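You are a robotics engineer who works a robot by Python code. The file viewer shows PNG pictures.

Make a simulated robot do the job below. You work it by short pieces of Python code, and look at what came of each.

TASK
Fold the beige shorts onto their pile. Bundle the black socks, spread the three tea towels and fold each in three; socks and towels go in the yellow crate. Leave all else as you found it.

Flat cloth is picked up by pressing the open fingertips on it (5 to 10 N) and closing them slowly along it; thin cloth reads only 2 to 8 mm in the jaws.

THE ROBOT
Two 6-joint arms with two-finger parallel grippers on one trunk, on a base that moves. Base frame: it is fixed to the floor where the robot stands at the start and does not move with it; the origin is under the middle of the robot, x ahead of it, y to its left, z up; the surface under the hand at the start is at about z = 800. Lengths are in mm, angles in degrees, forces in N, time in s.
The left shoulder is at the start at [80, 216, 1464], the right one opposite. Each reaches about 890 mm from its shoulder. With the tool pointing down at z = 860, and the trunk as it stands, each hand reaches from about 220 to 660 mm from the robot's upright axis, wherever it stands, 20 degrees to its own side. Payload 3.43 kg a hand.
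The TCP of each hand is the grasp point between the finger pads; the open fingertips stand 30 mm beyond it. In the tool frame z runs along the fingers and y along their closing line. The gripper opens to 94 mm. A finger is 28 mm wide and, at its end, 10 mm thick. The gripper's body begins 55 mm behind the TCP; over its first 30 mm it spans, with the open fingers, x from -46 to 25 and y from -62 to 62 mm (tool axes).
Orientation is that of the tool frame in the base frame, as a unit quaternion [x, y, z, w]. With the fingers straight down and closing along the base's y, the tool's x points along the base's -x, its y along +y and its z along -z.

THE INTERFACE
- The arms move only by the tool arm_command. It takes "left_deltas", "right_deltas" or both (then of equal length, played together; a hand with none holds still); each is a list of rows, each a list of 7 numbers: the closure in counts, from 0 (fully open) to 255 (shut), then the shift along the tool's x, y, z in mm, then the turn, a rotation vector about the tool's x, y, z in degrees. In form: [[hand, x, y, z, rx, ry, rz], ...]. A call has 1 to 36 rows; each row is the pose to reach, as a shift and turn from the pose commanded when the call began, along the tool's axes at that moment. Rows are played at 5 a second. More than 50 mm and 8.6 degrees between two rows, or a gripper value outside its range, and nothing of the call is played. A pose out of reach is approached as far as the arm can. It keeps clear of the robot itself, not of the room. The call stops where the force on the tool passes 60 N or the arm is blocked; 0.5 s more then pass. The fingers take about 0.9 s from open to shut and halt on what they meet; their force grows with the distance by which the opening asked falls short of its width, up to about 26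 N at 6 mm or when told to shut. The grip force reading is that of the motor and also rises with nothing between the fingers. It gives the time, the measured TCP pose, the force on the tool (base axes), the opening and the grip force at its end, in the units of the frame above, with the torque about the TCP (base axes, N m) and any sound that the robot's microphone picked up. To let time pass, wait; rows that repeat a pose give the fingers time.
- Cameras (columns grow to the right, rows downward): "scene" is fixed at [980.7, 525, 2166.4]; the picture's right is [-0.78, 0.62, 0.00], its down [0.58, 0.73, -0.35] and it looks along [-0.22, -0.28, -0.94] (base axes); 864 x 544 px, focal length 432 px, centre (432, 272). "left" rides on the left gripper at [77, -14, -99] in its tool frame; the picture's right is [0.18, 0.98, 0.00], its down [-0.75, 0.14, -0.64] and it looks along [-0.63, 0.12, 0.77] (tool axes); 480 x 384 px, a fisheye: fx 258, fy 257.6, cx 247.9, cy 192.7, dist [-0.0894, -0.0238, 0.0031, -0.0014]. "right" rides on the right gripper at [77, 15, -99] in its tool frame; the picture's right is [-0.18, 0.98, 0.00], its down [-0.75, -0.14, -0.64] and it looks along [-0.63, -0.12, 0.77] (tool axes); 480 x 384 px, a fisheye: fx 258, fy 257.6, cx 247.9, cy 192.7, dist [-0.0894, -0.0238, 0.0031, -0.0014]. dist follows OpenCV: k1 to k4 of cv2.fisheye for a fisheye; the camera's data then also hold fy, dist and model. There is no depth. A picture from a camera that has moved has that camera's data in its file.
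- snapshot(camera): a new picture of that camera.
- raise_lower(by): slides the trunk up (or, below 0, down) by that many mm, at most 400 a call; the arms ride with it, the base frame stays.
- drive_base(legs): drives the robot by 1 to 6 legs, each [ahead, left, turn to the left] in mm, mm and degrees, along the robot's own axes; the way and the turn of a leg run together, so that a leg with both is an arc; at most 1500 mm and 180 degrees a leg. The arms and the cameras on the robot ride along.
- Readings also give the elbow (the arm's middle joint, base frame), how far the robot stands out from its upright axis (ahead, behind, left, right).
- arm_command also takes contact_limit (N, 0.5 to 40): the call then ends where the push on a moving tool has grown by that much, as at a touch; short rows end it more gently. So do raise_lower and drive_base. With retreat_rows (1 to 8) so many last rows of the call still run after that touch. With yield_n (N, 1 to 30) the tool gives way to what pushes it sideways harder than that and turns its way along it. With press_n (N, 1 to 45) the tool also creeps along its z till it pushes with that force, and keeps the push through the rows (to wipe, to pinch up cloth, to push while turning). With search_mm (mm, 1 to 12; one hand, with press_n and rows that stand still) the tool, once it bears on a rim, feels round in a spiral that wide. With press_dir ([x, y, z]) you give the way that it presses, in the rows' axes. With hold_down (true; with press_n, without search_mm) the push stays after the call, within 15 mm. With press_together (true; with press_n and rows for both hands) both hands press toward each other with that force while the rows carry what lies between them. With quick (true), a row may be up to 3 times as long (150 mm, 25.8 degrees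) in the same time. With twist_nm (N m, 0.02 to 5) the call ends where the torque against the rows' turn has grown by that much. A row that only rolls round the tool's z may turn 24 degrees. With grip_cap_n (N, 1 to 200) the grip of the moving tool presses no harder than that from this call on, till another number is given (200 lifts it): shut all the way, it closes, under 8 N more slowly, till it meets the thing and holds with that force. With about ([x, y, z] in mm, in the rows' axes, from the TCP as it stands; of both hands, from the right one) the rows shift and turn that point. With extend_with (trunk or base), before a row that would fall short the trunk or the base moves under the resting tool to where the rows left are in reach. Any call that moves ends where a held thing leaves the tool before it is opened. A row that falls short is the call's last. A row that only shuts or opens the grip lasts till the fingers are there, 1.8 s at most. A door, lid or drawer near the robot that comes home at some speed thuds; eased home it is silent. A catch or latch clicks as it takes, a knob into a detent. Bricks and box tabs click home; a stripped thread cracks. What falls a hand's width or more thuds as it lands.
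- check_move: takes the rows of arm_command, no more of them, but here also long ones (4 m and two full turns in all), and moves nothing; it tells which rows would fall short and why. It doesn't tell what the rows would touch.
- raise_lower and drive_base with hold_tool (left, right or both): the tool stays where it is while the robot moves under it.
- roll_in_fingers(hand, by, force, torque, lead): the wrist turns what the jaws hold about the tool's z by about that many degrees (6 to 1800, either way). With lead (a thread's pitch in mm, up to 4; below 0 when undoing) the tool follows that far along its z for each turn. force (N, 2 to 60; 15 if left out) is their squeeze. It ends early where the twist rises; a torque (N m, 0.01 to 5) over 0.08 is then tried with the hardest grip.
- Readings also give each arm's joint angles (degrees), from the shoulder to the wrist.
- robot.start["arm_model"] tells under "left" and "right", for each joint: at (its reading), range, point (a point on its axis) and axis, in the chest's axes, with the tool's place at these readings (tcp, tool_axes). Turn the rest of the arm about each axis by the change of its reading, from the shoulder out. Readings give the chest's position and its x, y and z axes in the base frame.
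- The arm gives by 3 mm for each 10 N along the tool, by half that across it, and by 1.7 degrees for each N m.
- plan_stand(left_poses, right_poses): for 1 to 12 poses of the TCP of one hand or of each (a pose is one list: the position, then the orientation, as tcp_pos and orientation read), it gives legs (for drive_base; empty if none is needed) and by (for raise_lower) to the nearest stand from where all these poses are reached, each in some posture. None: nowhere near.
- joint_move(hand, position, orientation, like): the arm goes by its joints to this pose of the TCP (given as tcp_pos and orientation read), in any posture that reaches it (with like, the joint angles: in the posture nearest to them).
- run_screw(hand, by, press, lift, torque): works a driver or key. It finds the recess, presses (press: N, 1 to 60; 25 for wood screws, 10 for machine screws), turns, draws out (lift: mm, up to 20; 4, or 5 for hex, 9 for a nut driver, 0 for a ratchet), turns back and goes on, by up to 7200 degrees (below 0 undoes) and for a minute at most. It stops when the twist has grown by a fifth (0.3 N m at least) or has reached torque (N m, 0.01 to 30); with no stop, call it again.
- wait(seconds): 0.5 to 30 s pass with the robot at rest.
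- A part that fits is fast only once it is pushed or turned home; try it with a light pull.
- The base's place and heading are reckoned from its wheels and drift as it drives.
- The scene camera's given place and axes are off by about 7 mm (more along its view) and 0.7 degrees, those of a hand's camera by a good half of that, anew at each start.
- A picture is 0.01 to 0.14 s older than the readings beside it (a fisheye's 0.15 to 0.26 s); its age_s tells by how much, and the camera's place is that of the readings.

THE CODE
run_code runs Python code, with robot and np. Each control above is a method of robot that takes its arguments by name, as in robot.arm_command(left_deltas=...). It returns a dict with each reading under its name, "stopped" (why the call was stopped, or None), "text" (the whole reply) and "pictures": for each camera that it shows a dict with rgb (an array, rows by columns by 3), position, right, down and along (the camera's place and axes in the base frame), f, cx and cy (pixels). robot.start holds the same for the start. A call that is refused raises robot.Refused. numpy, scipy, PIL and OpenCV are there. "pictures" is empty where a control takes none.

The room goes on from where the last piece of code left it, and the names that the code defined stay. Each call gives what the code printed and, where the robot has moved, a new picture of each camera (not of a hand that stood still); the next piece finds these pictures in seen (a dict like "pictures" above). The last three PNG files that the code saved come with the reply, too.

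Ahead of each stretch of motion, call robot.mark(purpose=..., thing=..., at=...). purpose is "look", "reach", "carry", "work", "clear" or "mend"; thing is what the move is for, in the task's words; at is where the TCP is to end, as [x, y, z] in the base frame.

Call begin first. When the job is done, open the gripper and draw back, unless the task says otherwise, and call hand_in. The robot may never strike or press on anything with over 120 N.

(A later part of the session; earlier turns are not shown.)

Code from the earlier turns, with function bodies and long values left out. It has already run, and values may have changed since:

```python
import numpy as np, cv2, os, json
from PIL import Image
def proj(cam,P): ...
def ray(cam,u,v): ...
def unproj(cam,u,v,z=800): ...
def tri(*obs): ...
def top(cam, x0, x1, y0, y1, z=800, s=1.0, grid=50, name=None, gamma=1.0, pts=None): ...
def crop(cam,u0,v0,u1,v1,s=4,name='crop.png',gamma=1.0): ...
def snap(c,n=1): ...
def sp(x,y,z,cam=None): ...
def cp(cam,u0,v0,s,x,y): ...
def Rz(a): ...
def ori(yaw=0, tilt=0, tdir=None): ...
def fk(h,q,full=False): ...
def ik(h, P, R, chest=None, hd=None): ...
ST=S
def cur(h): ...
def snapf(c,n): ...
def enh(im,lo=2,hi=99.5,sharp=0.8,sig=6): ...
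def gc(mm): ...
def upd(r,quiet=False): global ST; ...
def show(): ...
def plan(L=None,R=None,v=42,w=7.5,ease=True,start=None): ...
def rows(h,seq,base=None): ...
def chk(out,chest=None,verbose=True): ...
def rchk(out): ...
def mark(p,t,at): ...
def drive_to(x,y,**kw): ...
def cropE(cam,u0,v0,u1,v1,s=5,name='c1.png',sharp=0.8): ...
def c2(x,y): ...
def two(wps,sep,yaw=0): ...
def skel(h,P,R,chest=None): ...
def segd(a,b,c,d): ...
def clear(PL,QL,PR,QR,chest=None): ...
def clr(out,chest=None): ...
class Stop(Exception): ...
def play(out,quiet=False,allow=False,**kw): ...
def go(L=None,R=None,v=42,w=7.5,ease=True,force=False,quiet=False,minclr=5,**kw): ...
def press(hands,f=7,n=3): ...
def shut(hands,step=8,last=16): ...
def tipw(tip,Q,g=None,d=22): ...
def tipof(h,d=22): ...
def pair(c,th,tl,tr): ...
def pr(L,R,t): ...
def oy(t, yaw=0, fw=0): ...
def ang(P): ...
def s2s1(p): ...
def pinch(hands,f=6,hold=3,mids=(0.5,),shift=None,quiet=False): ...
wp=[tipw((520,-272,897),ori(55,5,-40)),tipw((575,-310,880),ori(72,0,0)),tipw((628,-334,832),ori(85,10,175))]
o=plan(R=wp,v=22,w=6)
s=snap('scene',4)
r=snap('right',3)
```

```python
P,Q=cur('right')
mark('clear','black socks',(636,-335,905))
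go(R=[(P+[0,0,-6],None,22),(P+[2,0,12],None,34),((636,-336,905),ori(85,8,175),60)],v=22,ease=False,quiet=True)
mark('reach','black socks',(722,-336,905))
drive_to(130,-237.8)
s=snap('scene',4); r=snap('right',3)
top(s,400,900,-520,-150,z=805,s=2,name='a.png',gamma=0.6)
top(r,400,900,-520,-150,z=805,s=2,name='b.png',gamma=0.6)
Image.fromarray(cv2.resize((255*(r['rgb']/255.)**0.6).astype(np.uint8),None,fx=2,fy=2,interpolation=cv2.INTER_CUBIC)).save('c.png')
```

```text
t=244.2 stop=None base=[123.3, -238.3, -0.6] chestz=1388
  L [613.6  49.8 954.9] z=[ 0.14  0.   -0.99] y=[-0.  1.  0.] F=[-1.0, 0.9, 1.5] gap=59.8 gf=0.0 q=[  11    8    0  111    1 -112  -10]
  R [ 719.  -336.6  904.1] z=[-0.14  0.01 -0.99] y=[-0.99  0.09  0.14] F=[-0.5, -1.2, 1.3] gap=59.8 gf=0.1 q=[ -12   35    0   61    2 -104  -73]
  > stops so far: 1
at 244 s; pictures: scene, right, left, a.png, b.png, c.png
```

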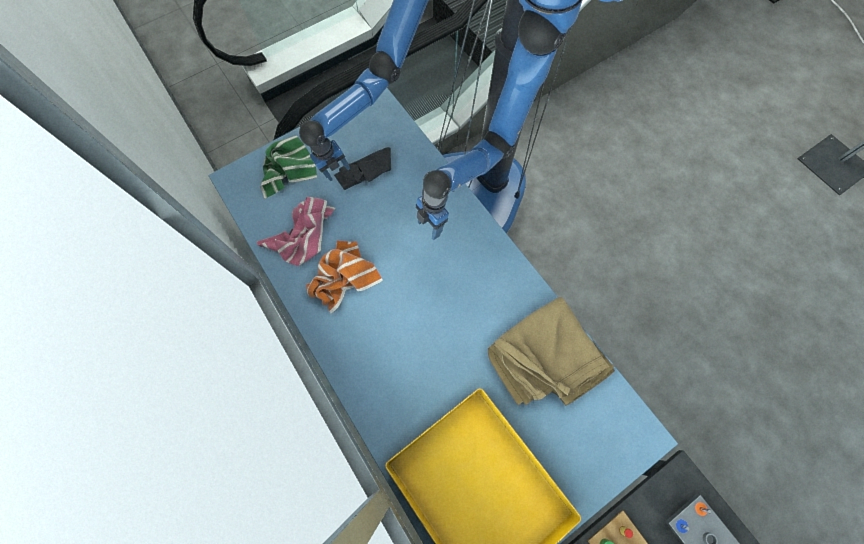

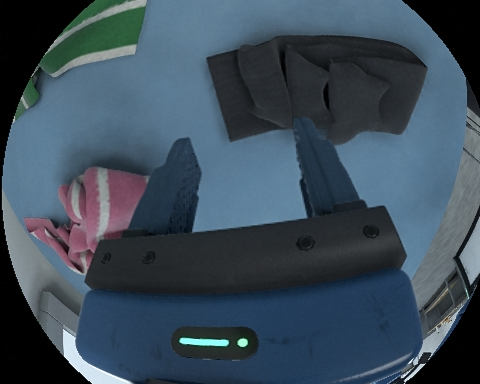

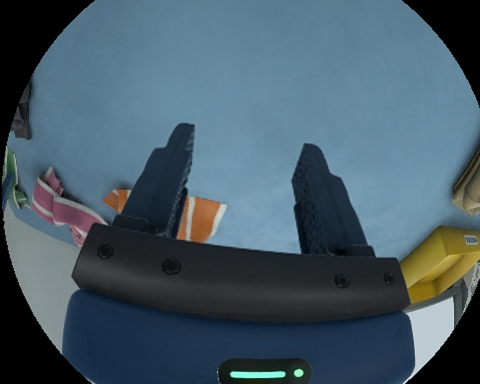

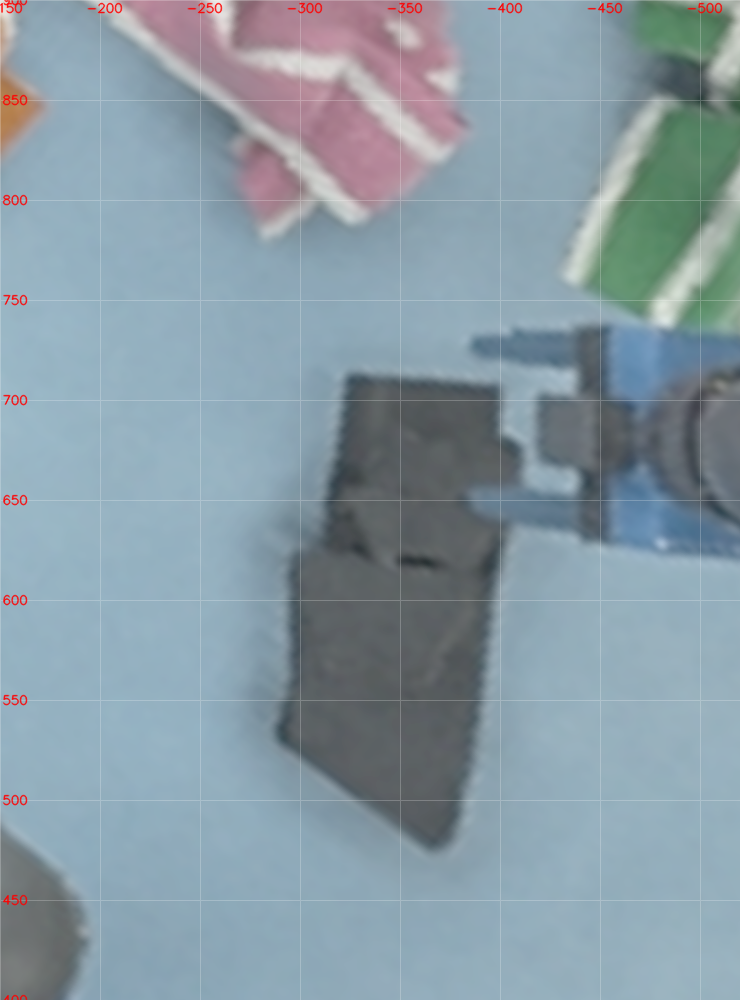

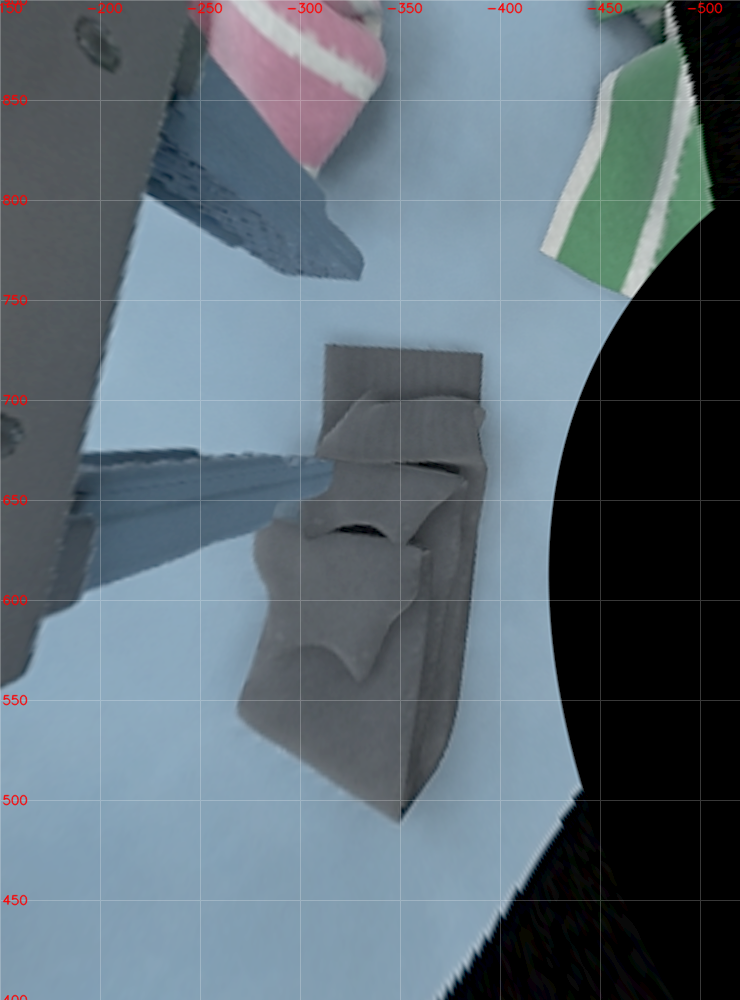

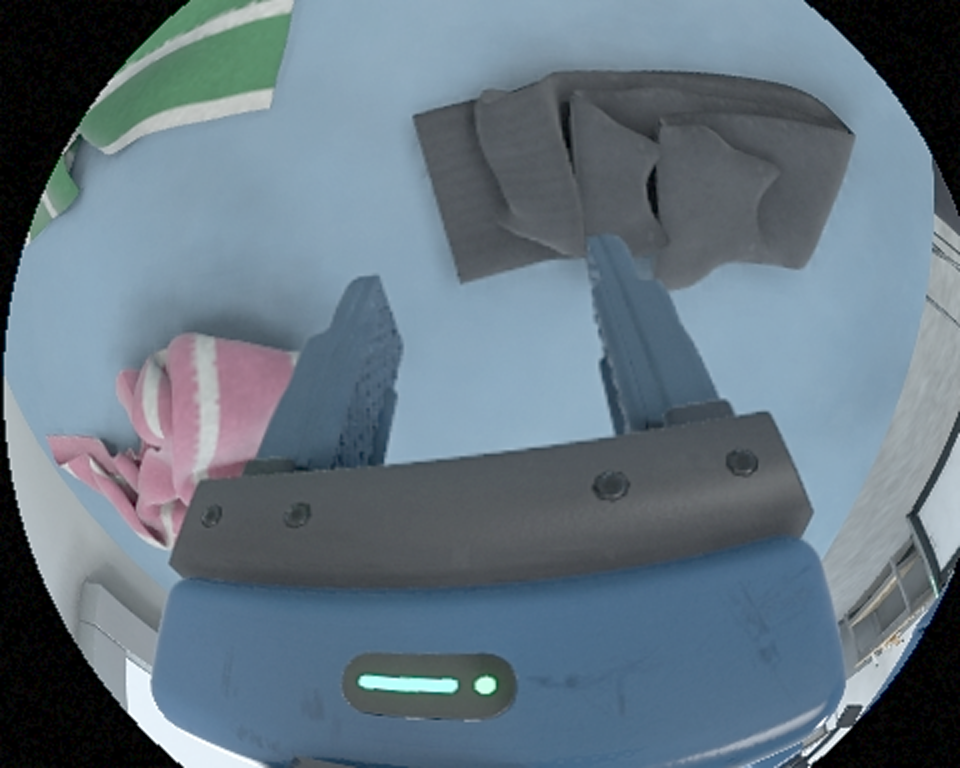

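```python
Q=ori(86,8,176)
tip=np.array([699,-349,806.])
P=tip-30*Q[:,2]
mark('reach','black socks',P)
go(R=[(P+[0,0,28],Q,68),(P+[0,0,4],Q,68)],v=20,quiet=True)
pinch(['right'],f=6.5,hold=4,shift={'right':(-12,0)})
r=snap('right',2)
Image.fromarray(cv2.resize((255*(r['rgb']/255.)**0.6).astype(np.uint8),None,fx=2,fy=2,interpolation=cv2.INTER_CUBIC)).save('c.png')
```

```text
t=247.1 stop=None base=[123.2, -238.2, -0.6] chestz=1388
  L [612.   49.8 955.8] z=[ 0.14  0.   -0.99] y=[-0.  1.  0.] F=[-1.3, -0.3, 0.1] gap=59.8 gf=0.0 q=[  11    8    0  111    1 -112  -10]
  R [ 689.2 -349.1  836.4] z=[-0.14  0.01 -0.99] y=[-0.99  0.07  0.14] F=[0.7, -0.9, 2.6] gap=7.7 gf=26.2 q=[-12  30   0  58   2 -95 -75]
  > right joints allow a turn about the tool's z of: [240.0, -90.0] | stops so far: 1
at 247 s; pictures: scene, right, c.png
```

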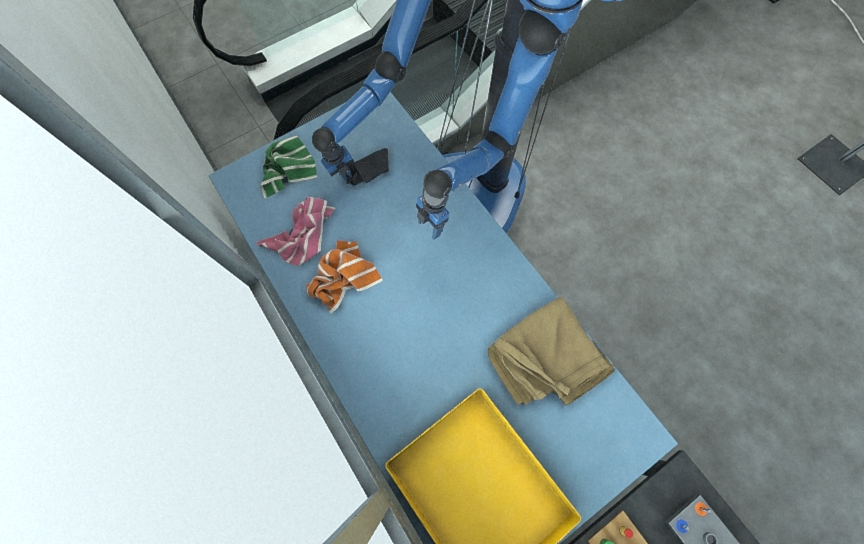

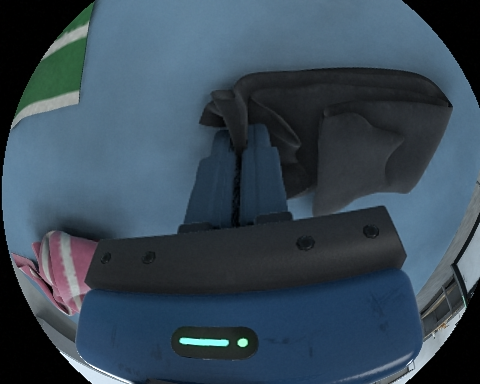

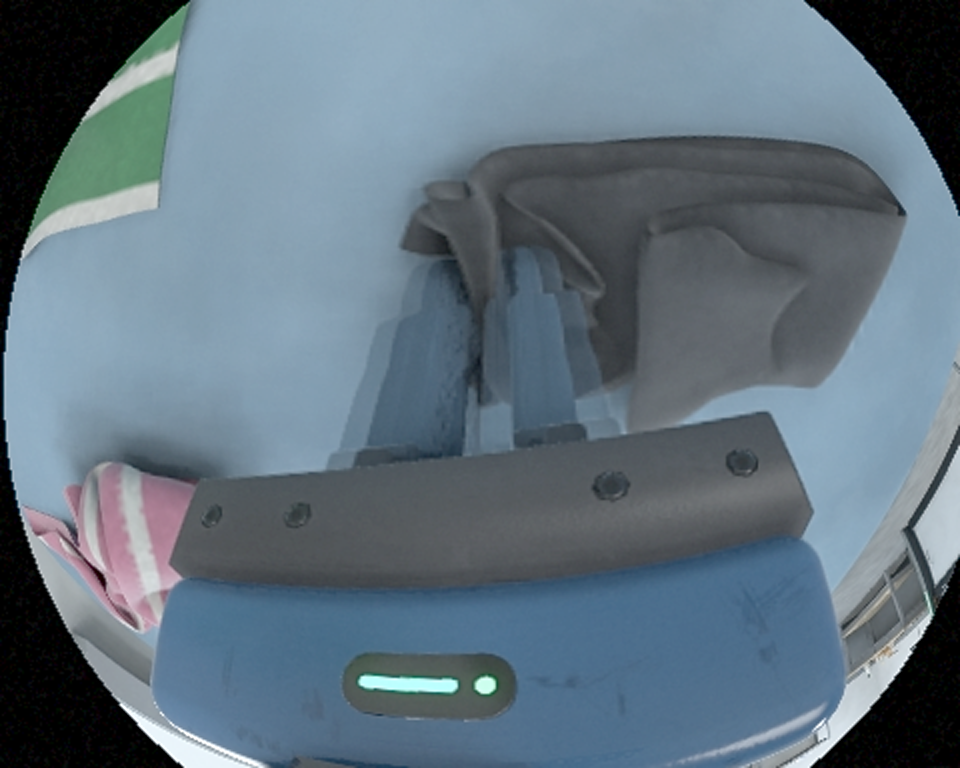

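```python
wp=[tipw((672,-348,842),ori(86,8,176)),tipw((640,-345,872),ori(86,3,176)),tipw((598,-341,880),ori(86,6,-4)),tipw((560,-337,860),ori(86,16,-4)),tipw((540,-335,834),ori(86,22,-4))]
o=plan(R=wp,v=20,w=6); print(len(o['right']),chk(o),clr(o))
mark('work','black socks',wp[-1][0])
go(R=wp,v=20,w=6)
robot.snapshot(camera='right')
s=snap('scene',4); r=snap('right',2)
top(s,400,900,-520,-150,z=805,s=2,name='a.png',gamma=0.6)
Image.fromarray(cv2.resize((255*(r['rgb']/255.)**0.6).astype(np.uint8),None,fx=2,fy=2,interpolation=cv2.INTER_CUBIC)).save('c.png')
```

```text
12 True ((250, 'fore', 'fore'), 11)
t=250.4 stop=None base=[123.2, -238.2, -0.6] chestz=1388
  L [612.6  49.7 955.5] z=[ 0.14  0.   -0.99] y=[-0.  1.  0.] F=[-1.2, -0.3, -0.5] gap=59.8 gf=0.0 q=[  11    8    0  111    1 -112  -10]
  R [ 532.1 -334.7  852.7] z=[ 0.38 -0.02 -0.93] y=[-0.92  0.06 -0.38] F=[2.3, -0.8, 2.9] gap=7.4 gf=26.1 q=[-26 -12   0 112 -11 -80 -60]
  > right joints allow a turn about the tool's z of: [230.0, -110.0] | stops so far: 1
at 251 s; pictures: scene, right, a.png, c.png
```

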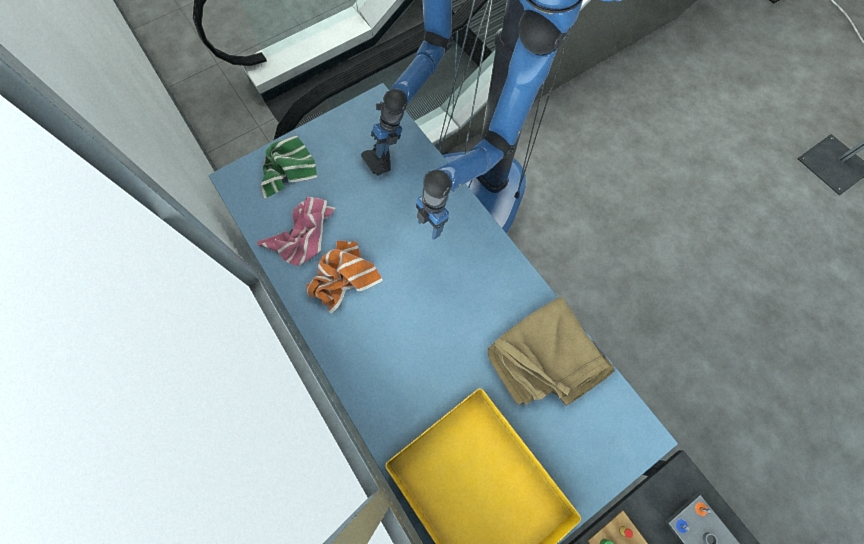

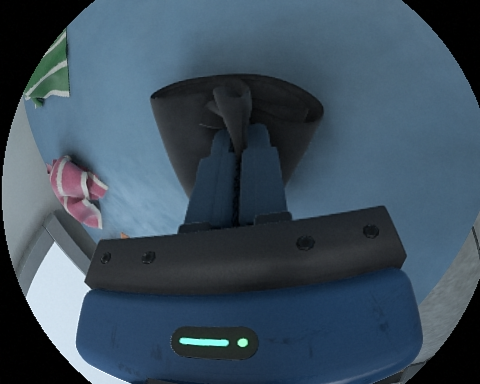

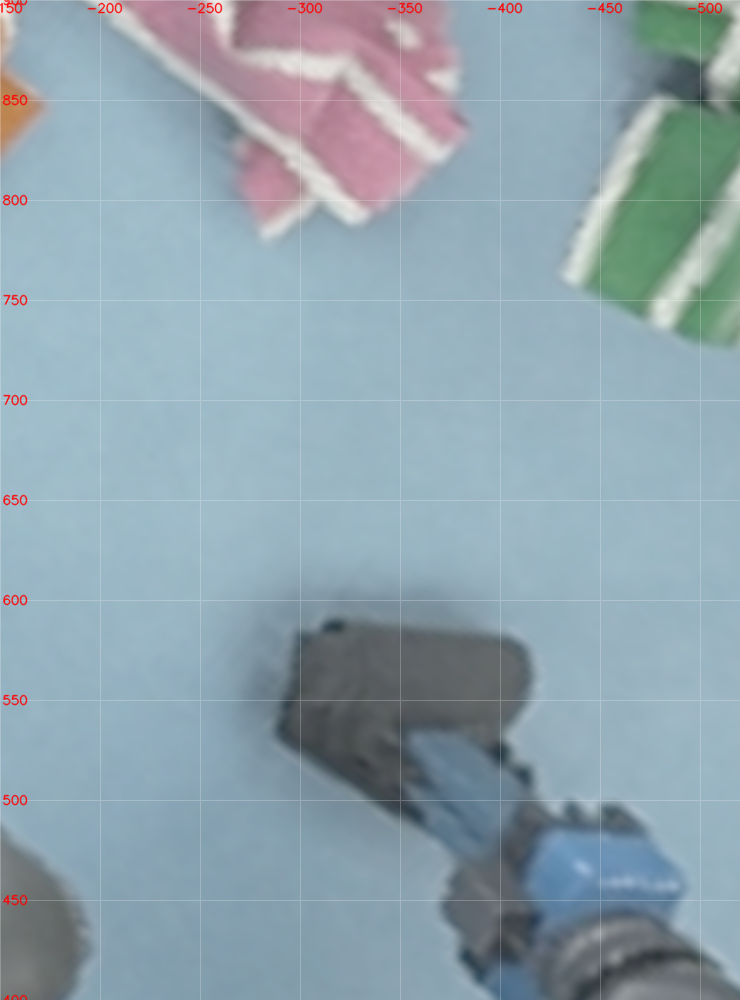

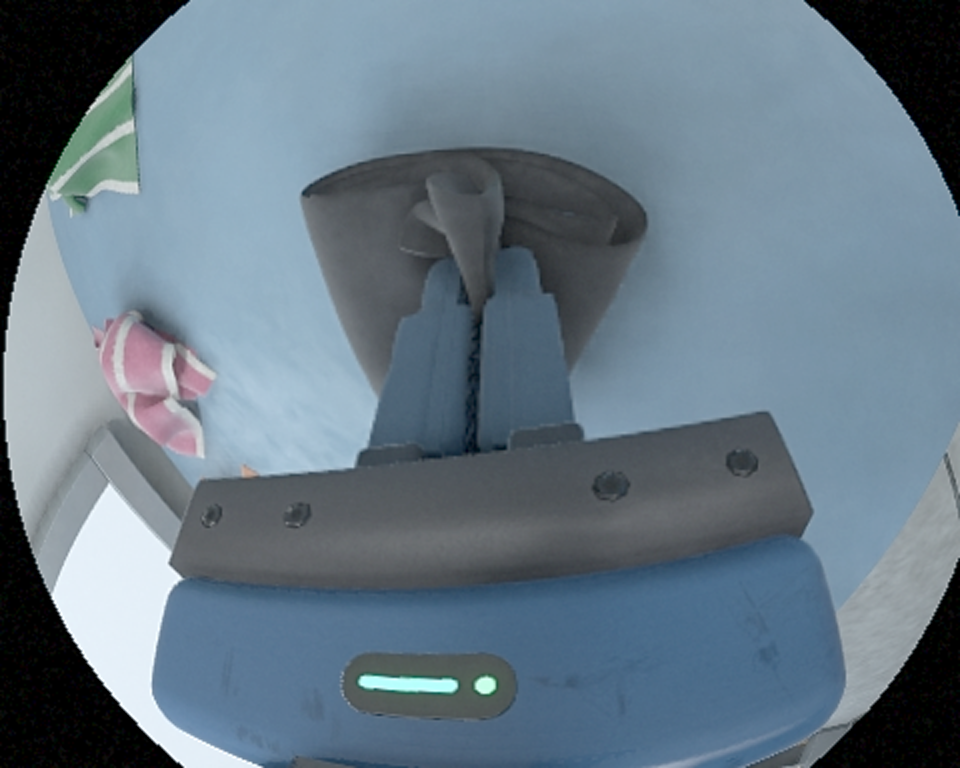

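```python
P,Q=cur('right')
mark('clear','black socks',(560,-335,905))
go(R=[(P+[-3,0,-2],None,24),(P+[-6,0,22],None,34),((556,-335,908),ori(86,4,-4),90)],v=20,ease=False,quiet=True)
robot.snapshot(camera='right')
s=snap('scene',4); r=snap('right',2)
top(s,400,750,-520,-150,z=815,s=2.4,name='a.png',gamma=0.6)
top(r,400,750,-520,-150,z=815,s=2.4,name='b.png',gamma=0.6)
Image.fromarray(cv2.resize((255*(r['rgb']/255.)**0.6).astype(np.uint8),None,fx=2,fy=2,interpolation=cv2.INTER_CUBIC)).save('c.png')
```

```text
at 253 s; pictures: scene, right, a.png, b.png, c.png
```

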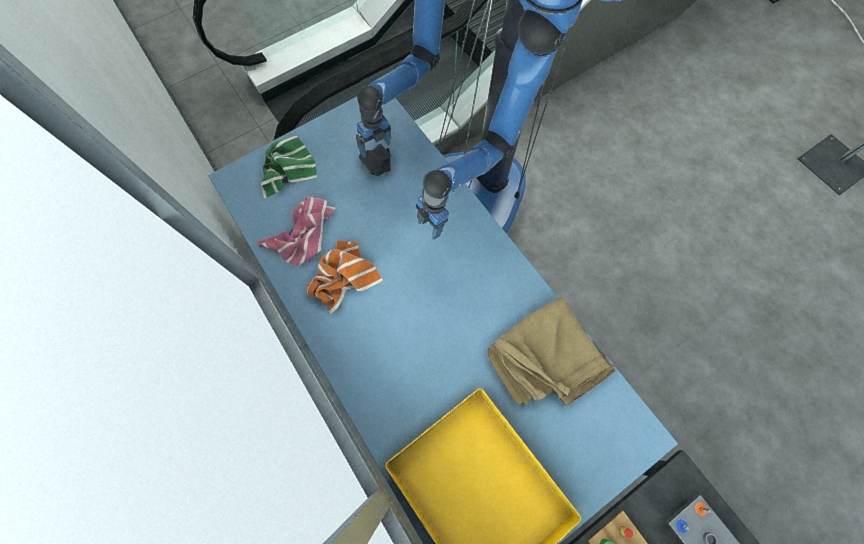

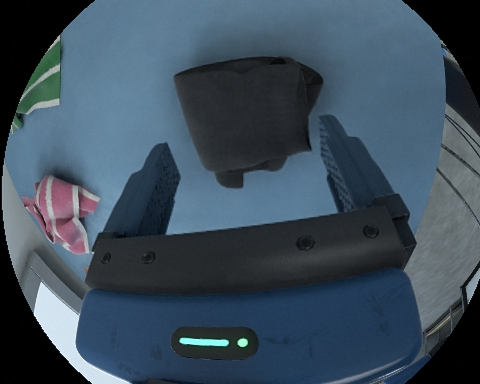

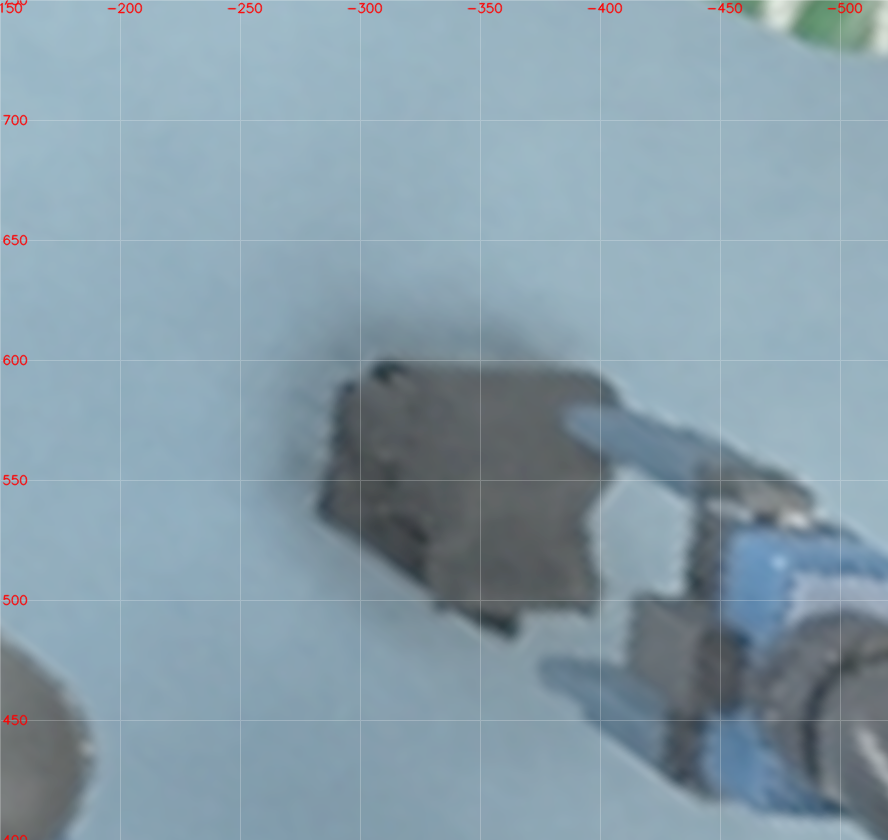

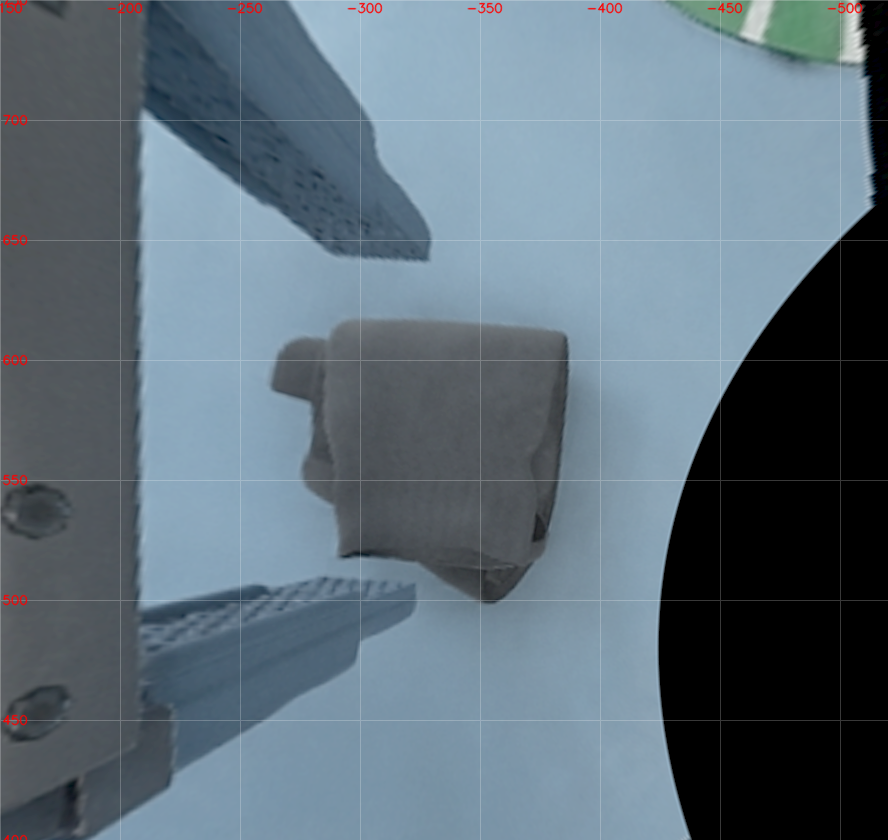

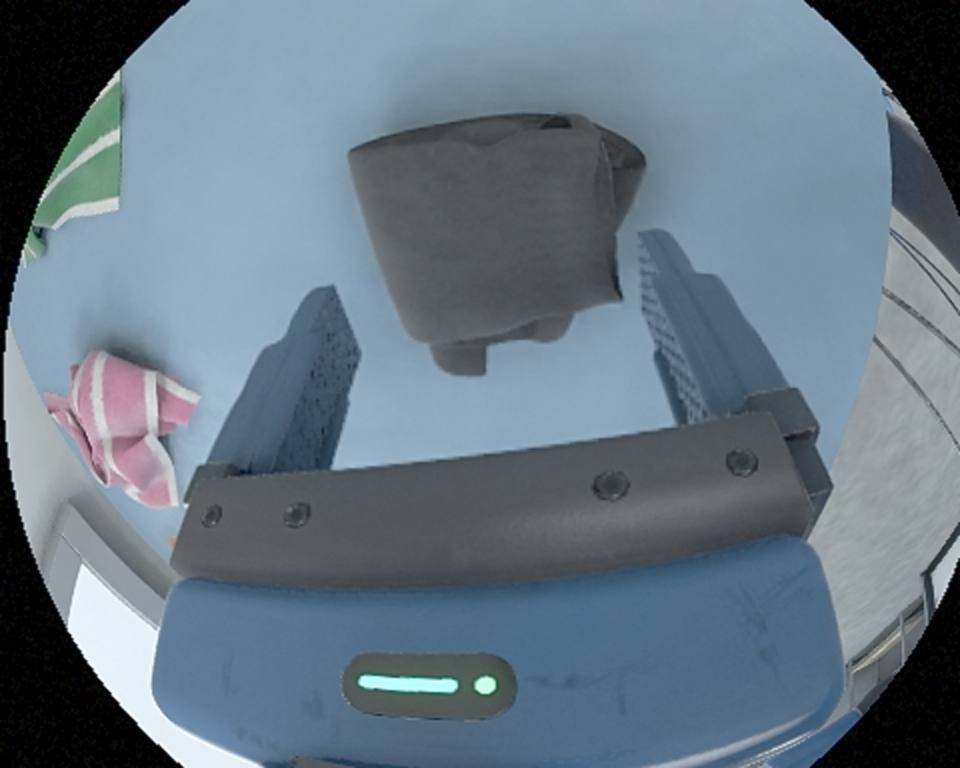

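```python
top(s,700,1250,420,1050,z=900,s=1.4,name='a.png')
top(s,700,1250,420,1050,z=805,s=1.4,name='b.png')
print(ST.keys())
print({k:v for k,v in ST.items() if 'stand' in k or 'chest' in k})
```

```text
dict_keys(['stopped', 'text', 'clock', 'left_tcp_pos', 'left_orientation', 'left_force', 'left_torque', 'left_finger_gap', 'left_grasp_force', 'left_joint angles', 'left_elbow', 'right_tcp_pos', 'right_orientation', 'right_force', 'right_torque', 'right_finger_gap', 'right_grasp_force', 'right_joint angles', 'right_elbow', 'trunk travel left (down, up)', 'robot x, y, heading', 'stands out', 'chest position', 'chest axes', 'pictures', 'arm_model', "left joints allow a turn about the tool's z of", 'left_mean force', 'right_mean force', "right joints allow a turn about the tool's z of", 'left_still pressing with', 'right_still pressing with', 'right hand out of reach, approached as far as the arm can', 'left hand out of reach, approached as far as the arm can', 'stops so far', 'stopped in row 3 (left hand)'])
{'stands out': [520.0, 360.0, 370.0, 370.0], 'chest position': [125.0, -237.4, 1387.8], 'chest axes': [[1.0, -0.0096, -0.0009], [0.0096, 1.0, -0.0002], [0.0009, 0.0002, 1.0]]}
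at 253 s; pictures: a.png, b.png
```

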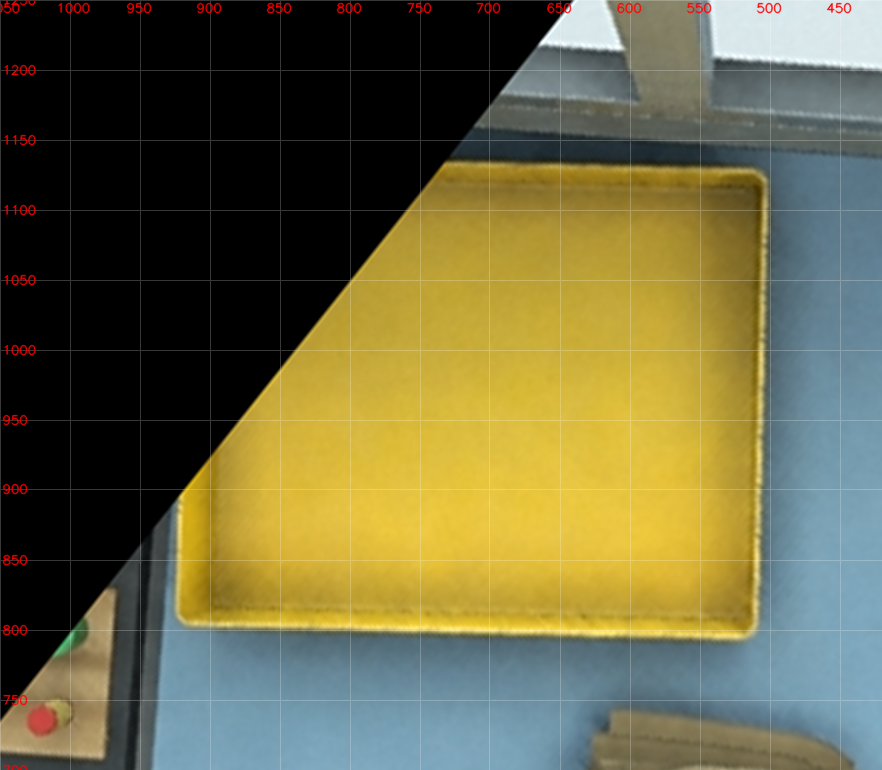

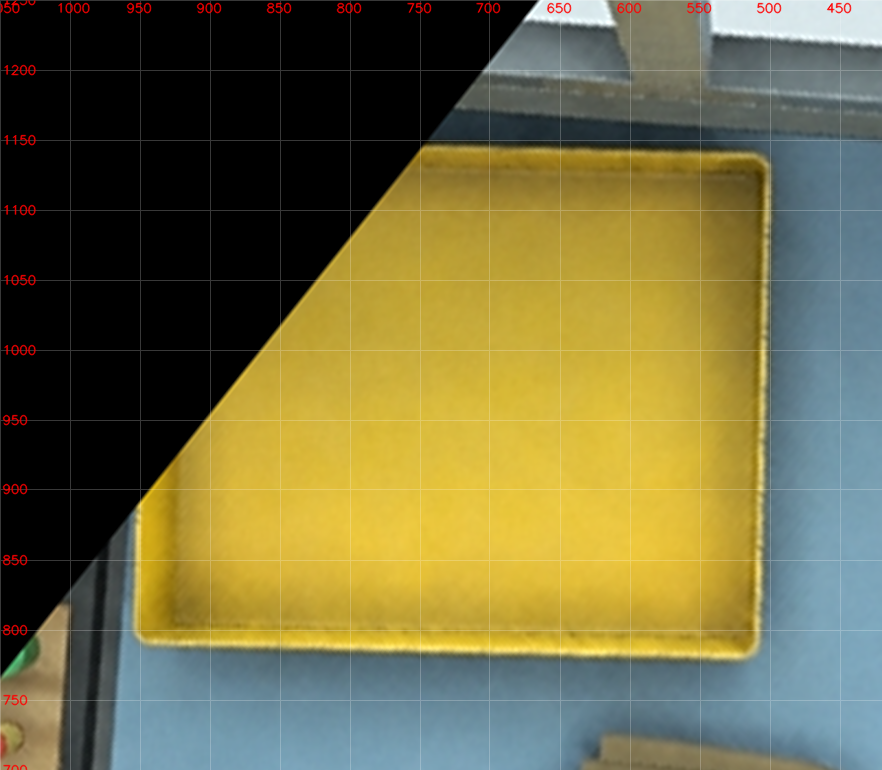

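```python
for tz in (1340,1300,1260):
  for lean in (25,30,35,40):
    print(tz,lean,ik('right',(1035,595,850),ori(15,lean),np.array([247,600,tz]),0))
Q=ori(87,0)
mark('reach','black socks',(566,-338,832))
go(R=[((566,-338,872),Q,94),((566,-338,838),Q,94)],v=22,quiet=True)
pinch(['right'],f=5,hold=3)
mark('carry','black socks',(600,-330,960))
go(R=[((570,-338,900),Q,None),((600,-330,965),ori(65,6,10),None)],v=30)
robot.snapshot(camera='right')
r=snap('right',2)
Image.fromarray(cv2.resize((255*(r['rgb']/255.)**0.6).astype(np.uint8),None,fx=2,fy=2,interpolation=cv2.INTER_CUBIC)).save('c.png')
s=snap('scene',3); cropE(s,300,100,440,220,6,'a.png')
```

```text
1340 25 {'q1': -17, 'q2': 59, 'q4': 12, 'roll': 1, 'pitch': -47, 'spin': -2, 'D': 720, 'ok': False}
1340 30 {'q1': -17, 'q2': 58, 'q4': 12, 'roll': 1, 'pitch': -41, 'spin': -3, 'D': 709, 'ok': False}
1340 35 {'q1': -17, 'q2': 57, 'q4': 12, 'roll': 2, 'pitch': -34, 'spin': -3, 'D': 700, 'ok': False}
1340 40 {'q1': -17, 'q2': 55, 'q4': 12, 'roll': 3, 'pitch': -28, 'spin': -4, 'D': 693, 'ok': False}
1300 25 {'q1': -17, 'q2': 62, 'q4': 12, 'roll': 1, 'pitch': -50, 'spin': -2, 'D': 704, 'ok': False}
1300 30 {'q1': -17, 'q2': 61, 'q4': 12, 'roll': 1, 'pitch': -43, 'spin': -3, 'D': 692, 'ok': False}
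1300 35 {'q1': -17, 'q2': 56, 'q4': 20, 'roll': 2, 'pitch': -41, 'spin': -3, 'D': 683, 'ok': False}
1300 40 {'q1': -17, 'q2': 49, 'q4': 32, 'roll': 2, 'pitch': -41, 'spin': -3, 'D': 674, 'ok': True}
1260 25 {'q1': -17, 'q2': 65, 'q4': 12, 'roll': 1, 'pitch': -53, 'spin': -2, 'D': 690, 'ok': False}
1260 30 {'q1': -17, 'q2': 57, 'q4': 28, 'roll': 1, 'pitch': -55, 'spin': -2, 'D': 678, 'ok': True}
1260 35 {'q1': -17, 'q2': 51, 'q4': 38, 'roll': 1, 'pitch': -54, 'spin': -2, 'D': 667, 'ok': True}
1260 40 {'q1': -17, 'q2': 47, 'q4': 44, 'roll': 2, 'pitch': -51, 'spin': -2, 'D': 658, 'ok': True}
t=257.6 stop=None base=[123.2, -238.2, -0.6] chestz=1388
  L [612.3  49.8 955.6] z=[ 0.14  0.   -0.99] y=[-0.  1.  0.] F=[-0.8, 1.3, -0.6] gap=59.8 gf=0.0 q=[  11    8    0  111    1 -112  -10]
  R [ 565.1 -337.6  839.9] z=[-0. -0. -1.] y=[-1.    0.05  0.  ] F=[-1.4, 0.1, 7.1] gap=23.9 gf=25.6 q=[ -18    4    0   95    0 -100  -69]
  > right joints allow a turn about the tool's z of: [240.0, -100.0] | stops so far: 1
  ik right 5 [ 595. -332.  959.] {'q1': -18, 'q2': 10, 'q4': 110, 'roll': 1, 'pitch': -114, 'spin': 50, 'D': 454, 'ok': False}
  ik right 6 [ 600. -330.  965.] {'q1': -18, 'q2': 11, 'q4': 110, 'roll': 1, 'pitch': -115, 'spin': 48, 'D': 453, 'ok': False}
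Traceback (most recent call last):
  File "code98", line 10, in <module>
    go(R=[((570,-338,900),Q,None),((600,-330,965),ori(65,6,10),None)],v=30)
    ~~^^^^^^^^^^^^^^^^^^^^^^^^^^^^^^^^^^^^^^^^^^^^^^^^^^^^^^^^^^^^^^^^^^^^^
  File "code45", line 12, in go
    if not chk(out): raise Stop('ik')
                     ^^^^^^^^^^^^^^^^
Stop: ik
at 258 s; pictures: scene, right
```

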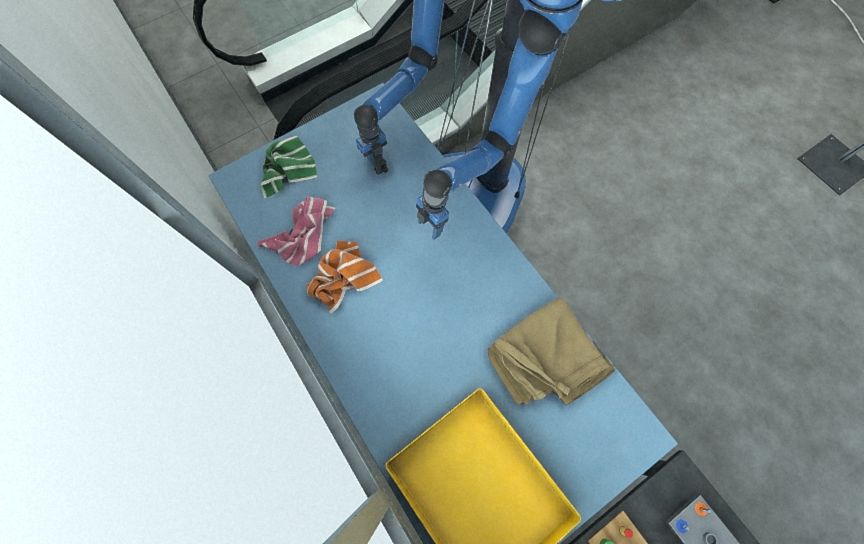

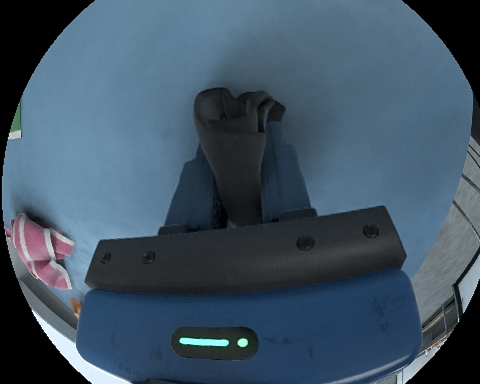

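```python
Q=cur('right')[1]
Rw=[((572,-338,905),ori(80,5,0),None),((640,-335,1000),ori(45,25,5),None),((700,-330,1075),ori(15,38),None)]
Lw=[((612,48,975),ori(0,14),None),((612,40,1030),ori(0,28),None),((612,30,1085),ori(0,42),None)]
o=plan(L=Lw,R=Rw,v=38); print(len(o['right']),chk(o),clr(o))
mark('carry','black socks',Rw[-1][0])
go(L=Lw,R=Rw,v=38)
robot.snapshot(camera='right')
r=snap('right',2)
Image.fromarray(cv2.resize((255*(r['rgb']/255.)**0.6).astype(np.uint8),None,fx=2,fy=2,interpolation=cv2.INTER_CUBIC)).save('c.png')
s=snap('scene',3); cropE(s,260,60,440,220,5,'a.png')
```

```text
14 True ((239, 'body', 'body'), 9)
t=260.9 stop=None base=[123.2, -238.2, -0.6] chestz=1388
  L [ 612.4   30.  1085.3] z=[ 0.67 -0.   -0.75] y=[0. 1. 0.] F=[-0.2, -0.1, -2.3] gap=59.8 gf=0.0 q=[ 12   0   0 138   7 -97  -8]
  R [ 699.2 -330.6 1074.1] z=[ 0.6   0.16 -0.78] y=[-0.26  0.97 -0.  ] F=[1.7, 1.9, -1.5] gap=22.3 gf=21.4 q=[-14  14   0 118   1 -94  -1]
  > left joints allow a turn about the tool's z of: [160.0, -180.0] | right joints allow a turn about the tool's z of: [170.0, -170.0] | stops so far: 1
at 261 s; pictures: scene, right, left, c.png, a.png
```

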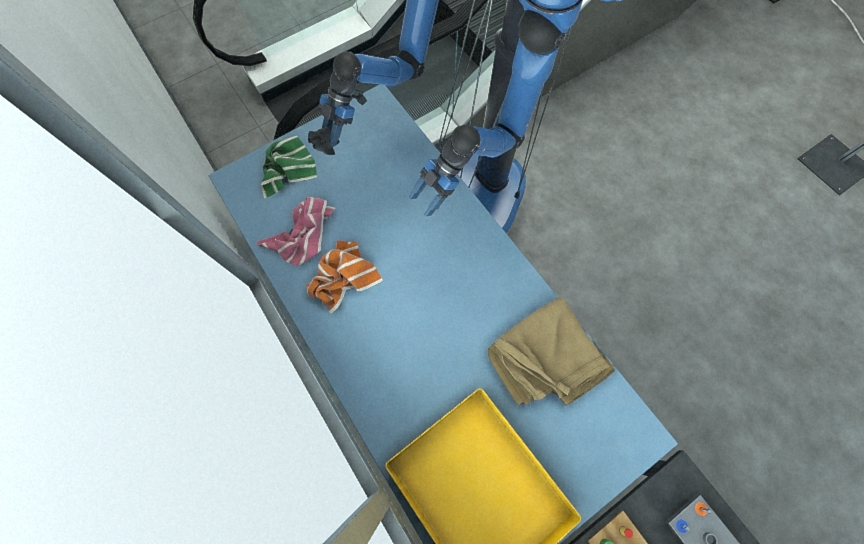

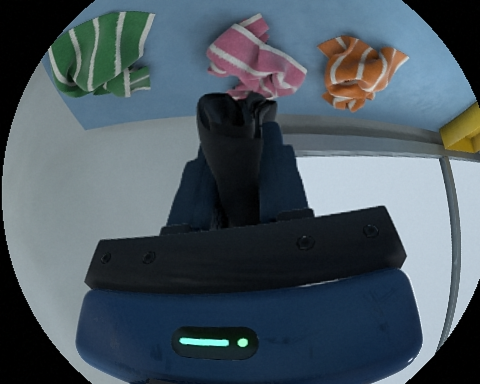

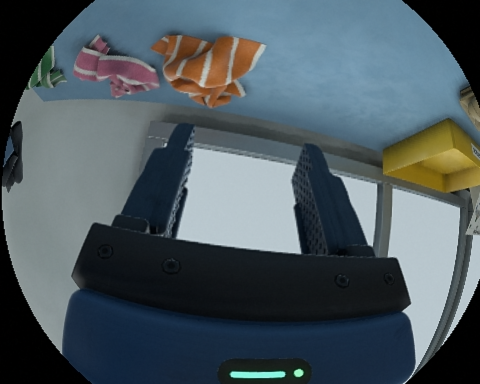

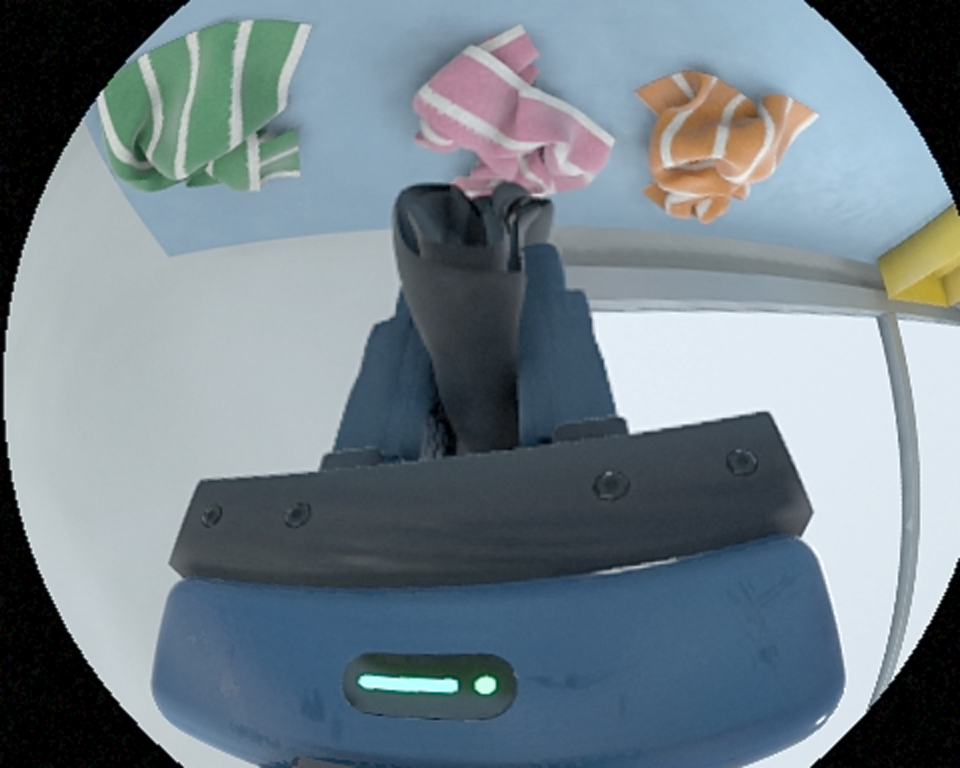

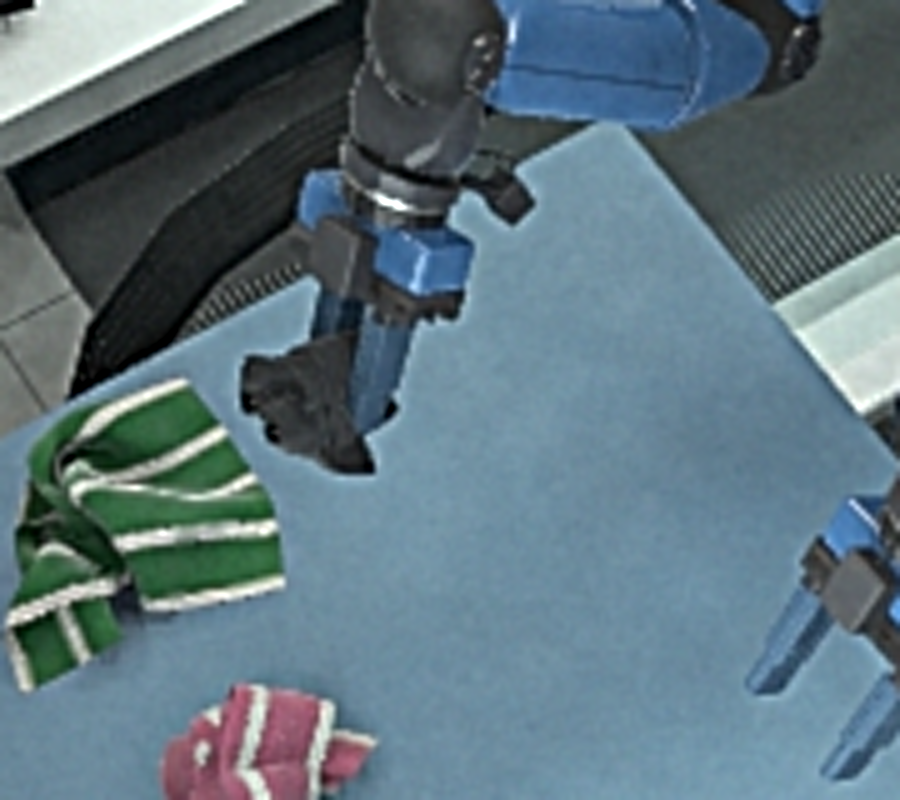

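```python
tw_r=r; tw_l=snap('left',3); tw_s=snap('scene',6)
mark('carry','black socks',(829,515,1075))
drive_to(255,608)
print(ST['stands out'],ST['trunk travel left (down, up)'],ST['left_elbow'],ST['right_elbow'])
robot.snapshot(camera='right')
r=snap('right',2); l=snap('left',2); s=snap('scene',3)
top(r,700,1250,420,1050,z=805,s=1.4,name='a.png')
top(l,700,1250,420,1050,z=805,s=1.4,name='b.png')
```

```text
t=266.4 stop=None base=[255.9, 604.2, -1.7] chestz=1388
  L [ 750.2  864.2 1085.5] z=[ 0.67 -0.01 -0.75] y=[0.02 1.   0.  ] F=[0.5, 0.5, -2.3] gap=59.8 gf=0.1 q=[ 12   0   0 138   7 -97  -8]
  R [ 830.3  502.4 1074.5] z=[ 0.6   0.15 -0.79] y=[-0.24  0.97  0.  ] F=[0.7, 2.5, 0.1] gap=22.3 gf=21.0 q=[-14  15   0 118   1 -95  -1]
  > stops so far: 1
[610.0, 350.0, 340.0, 340.0] [-719.0, 121.0] [379.0, 826.0, 1026.0] [455.0, 417.0, 1047.0]
at 266 s; pictures: scene, right, left, a.png, b.png
```

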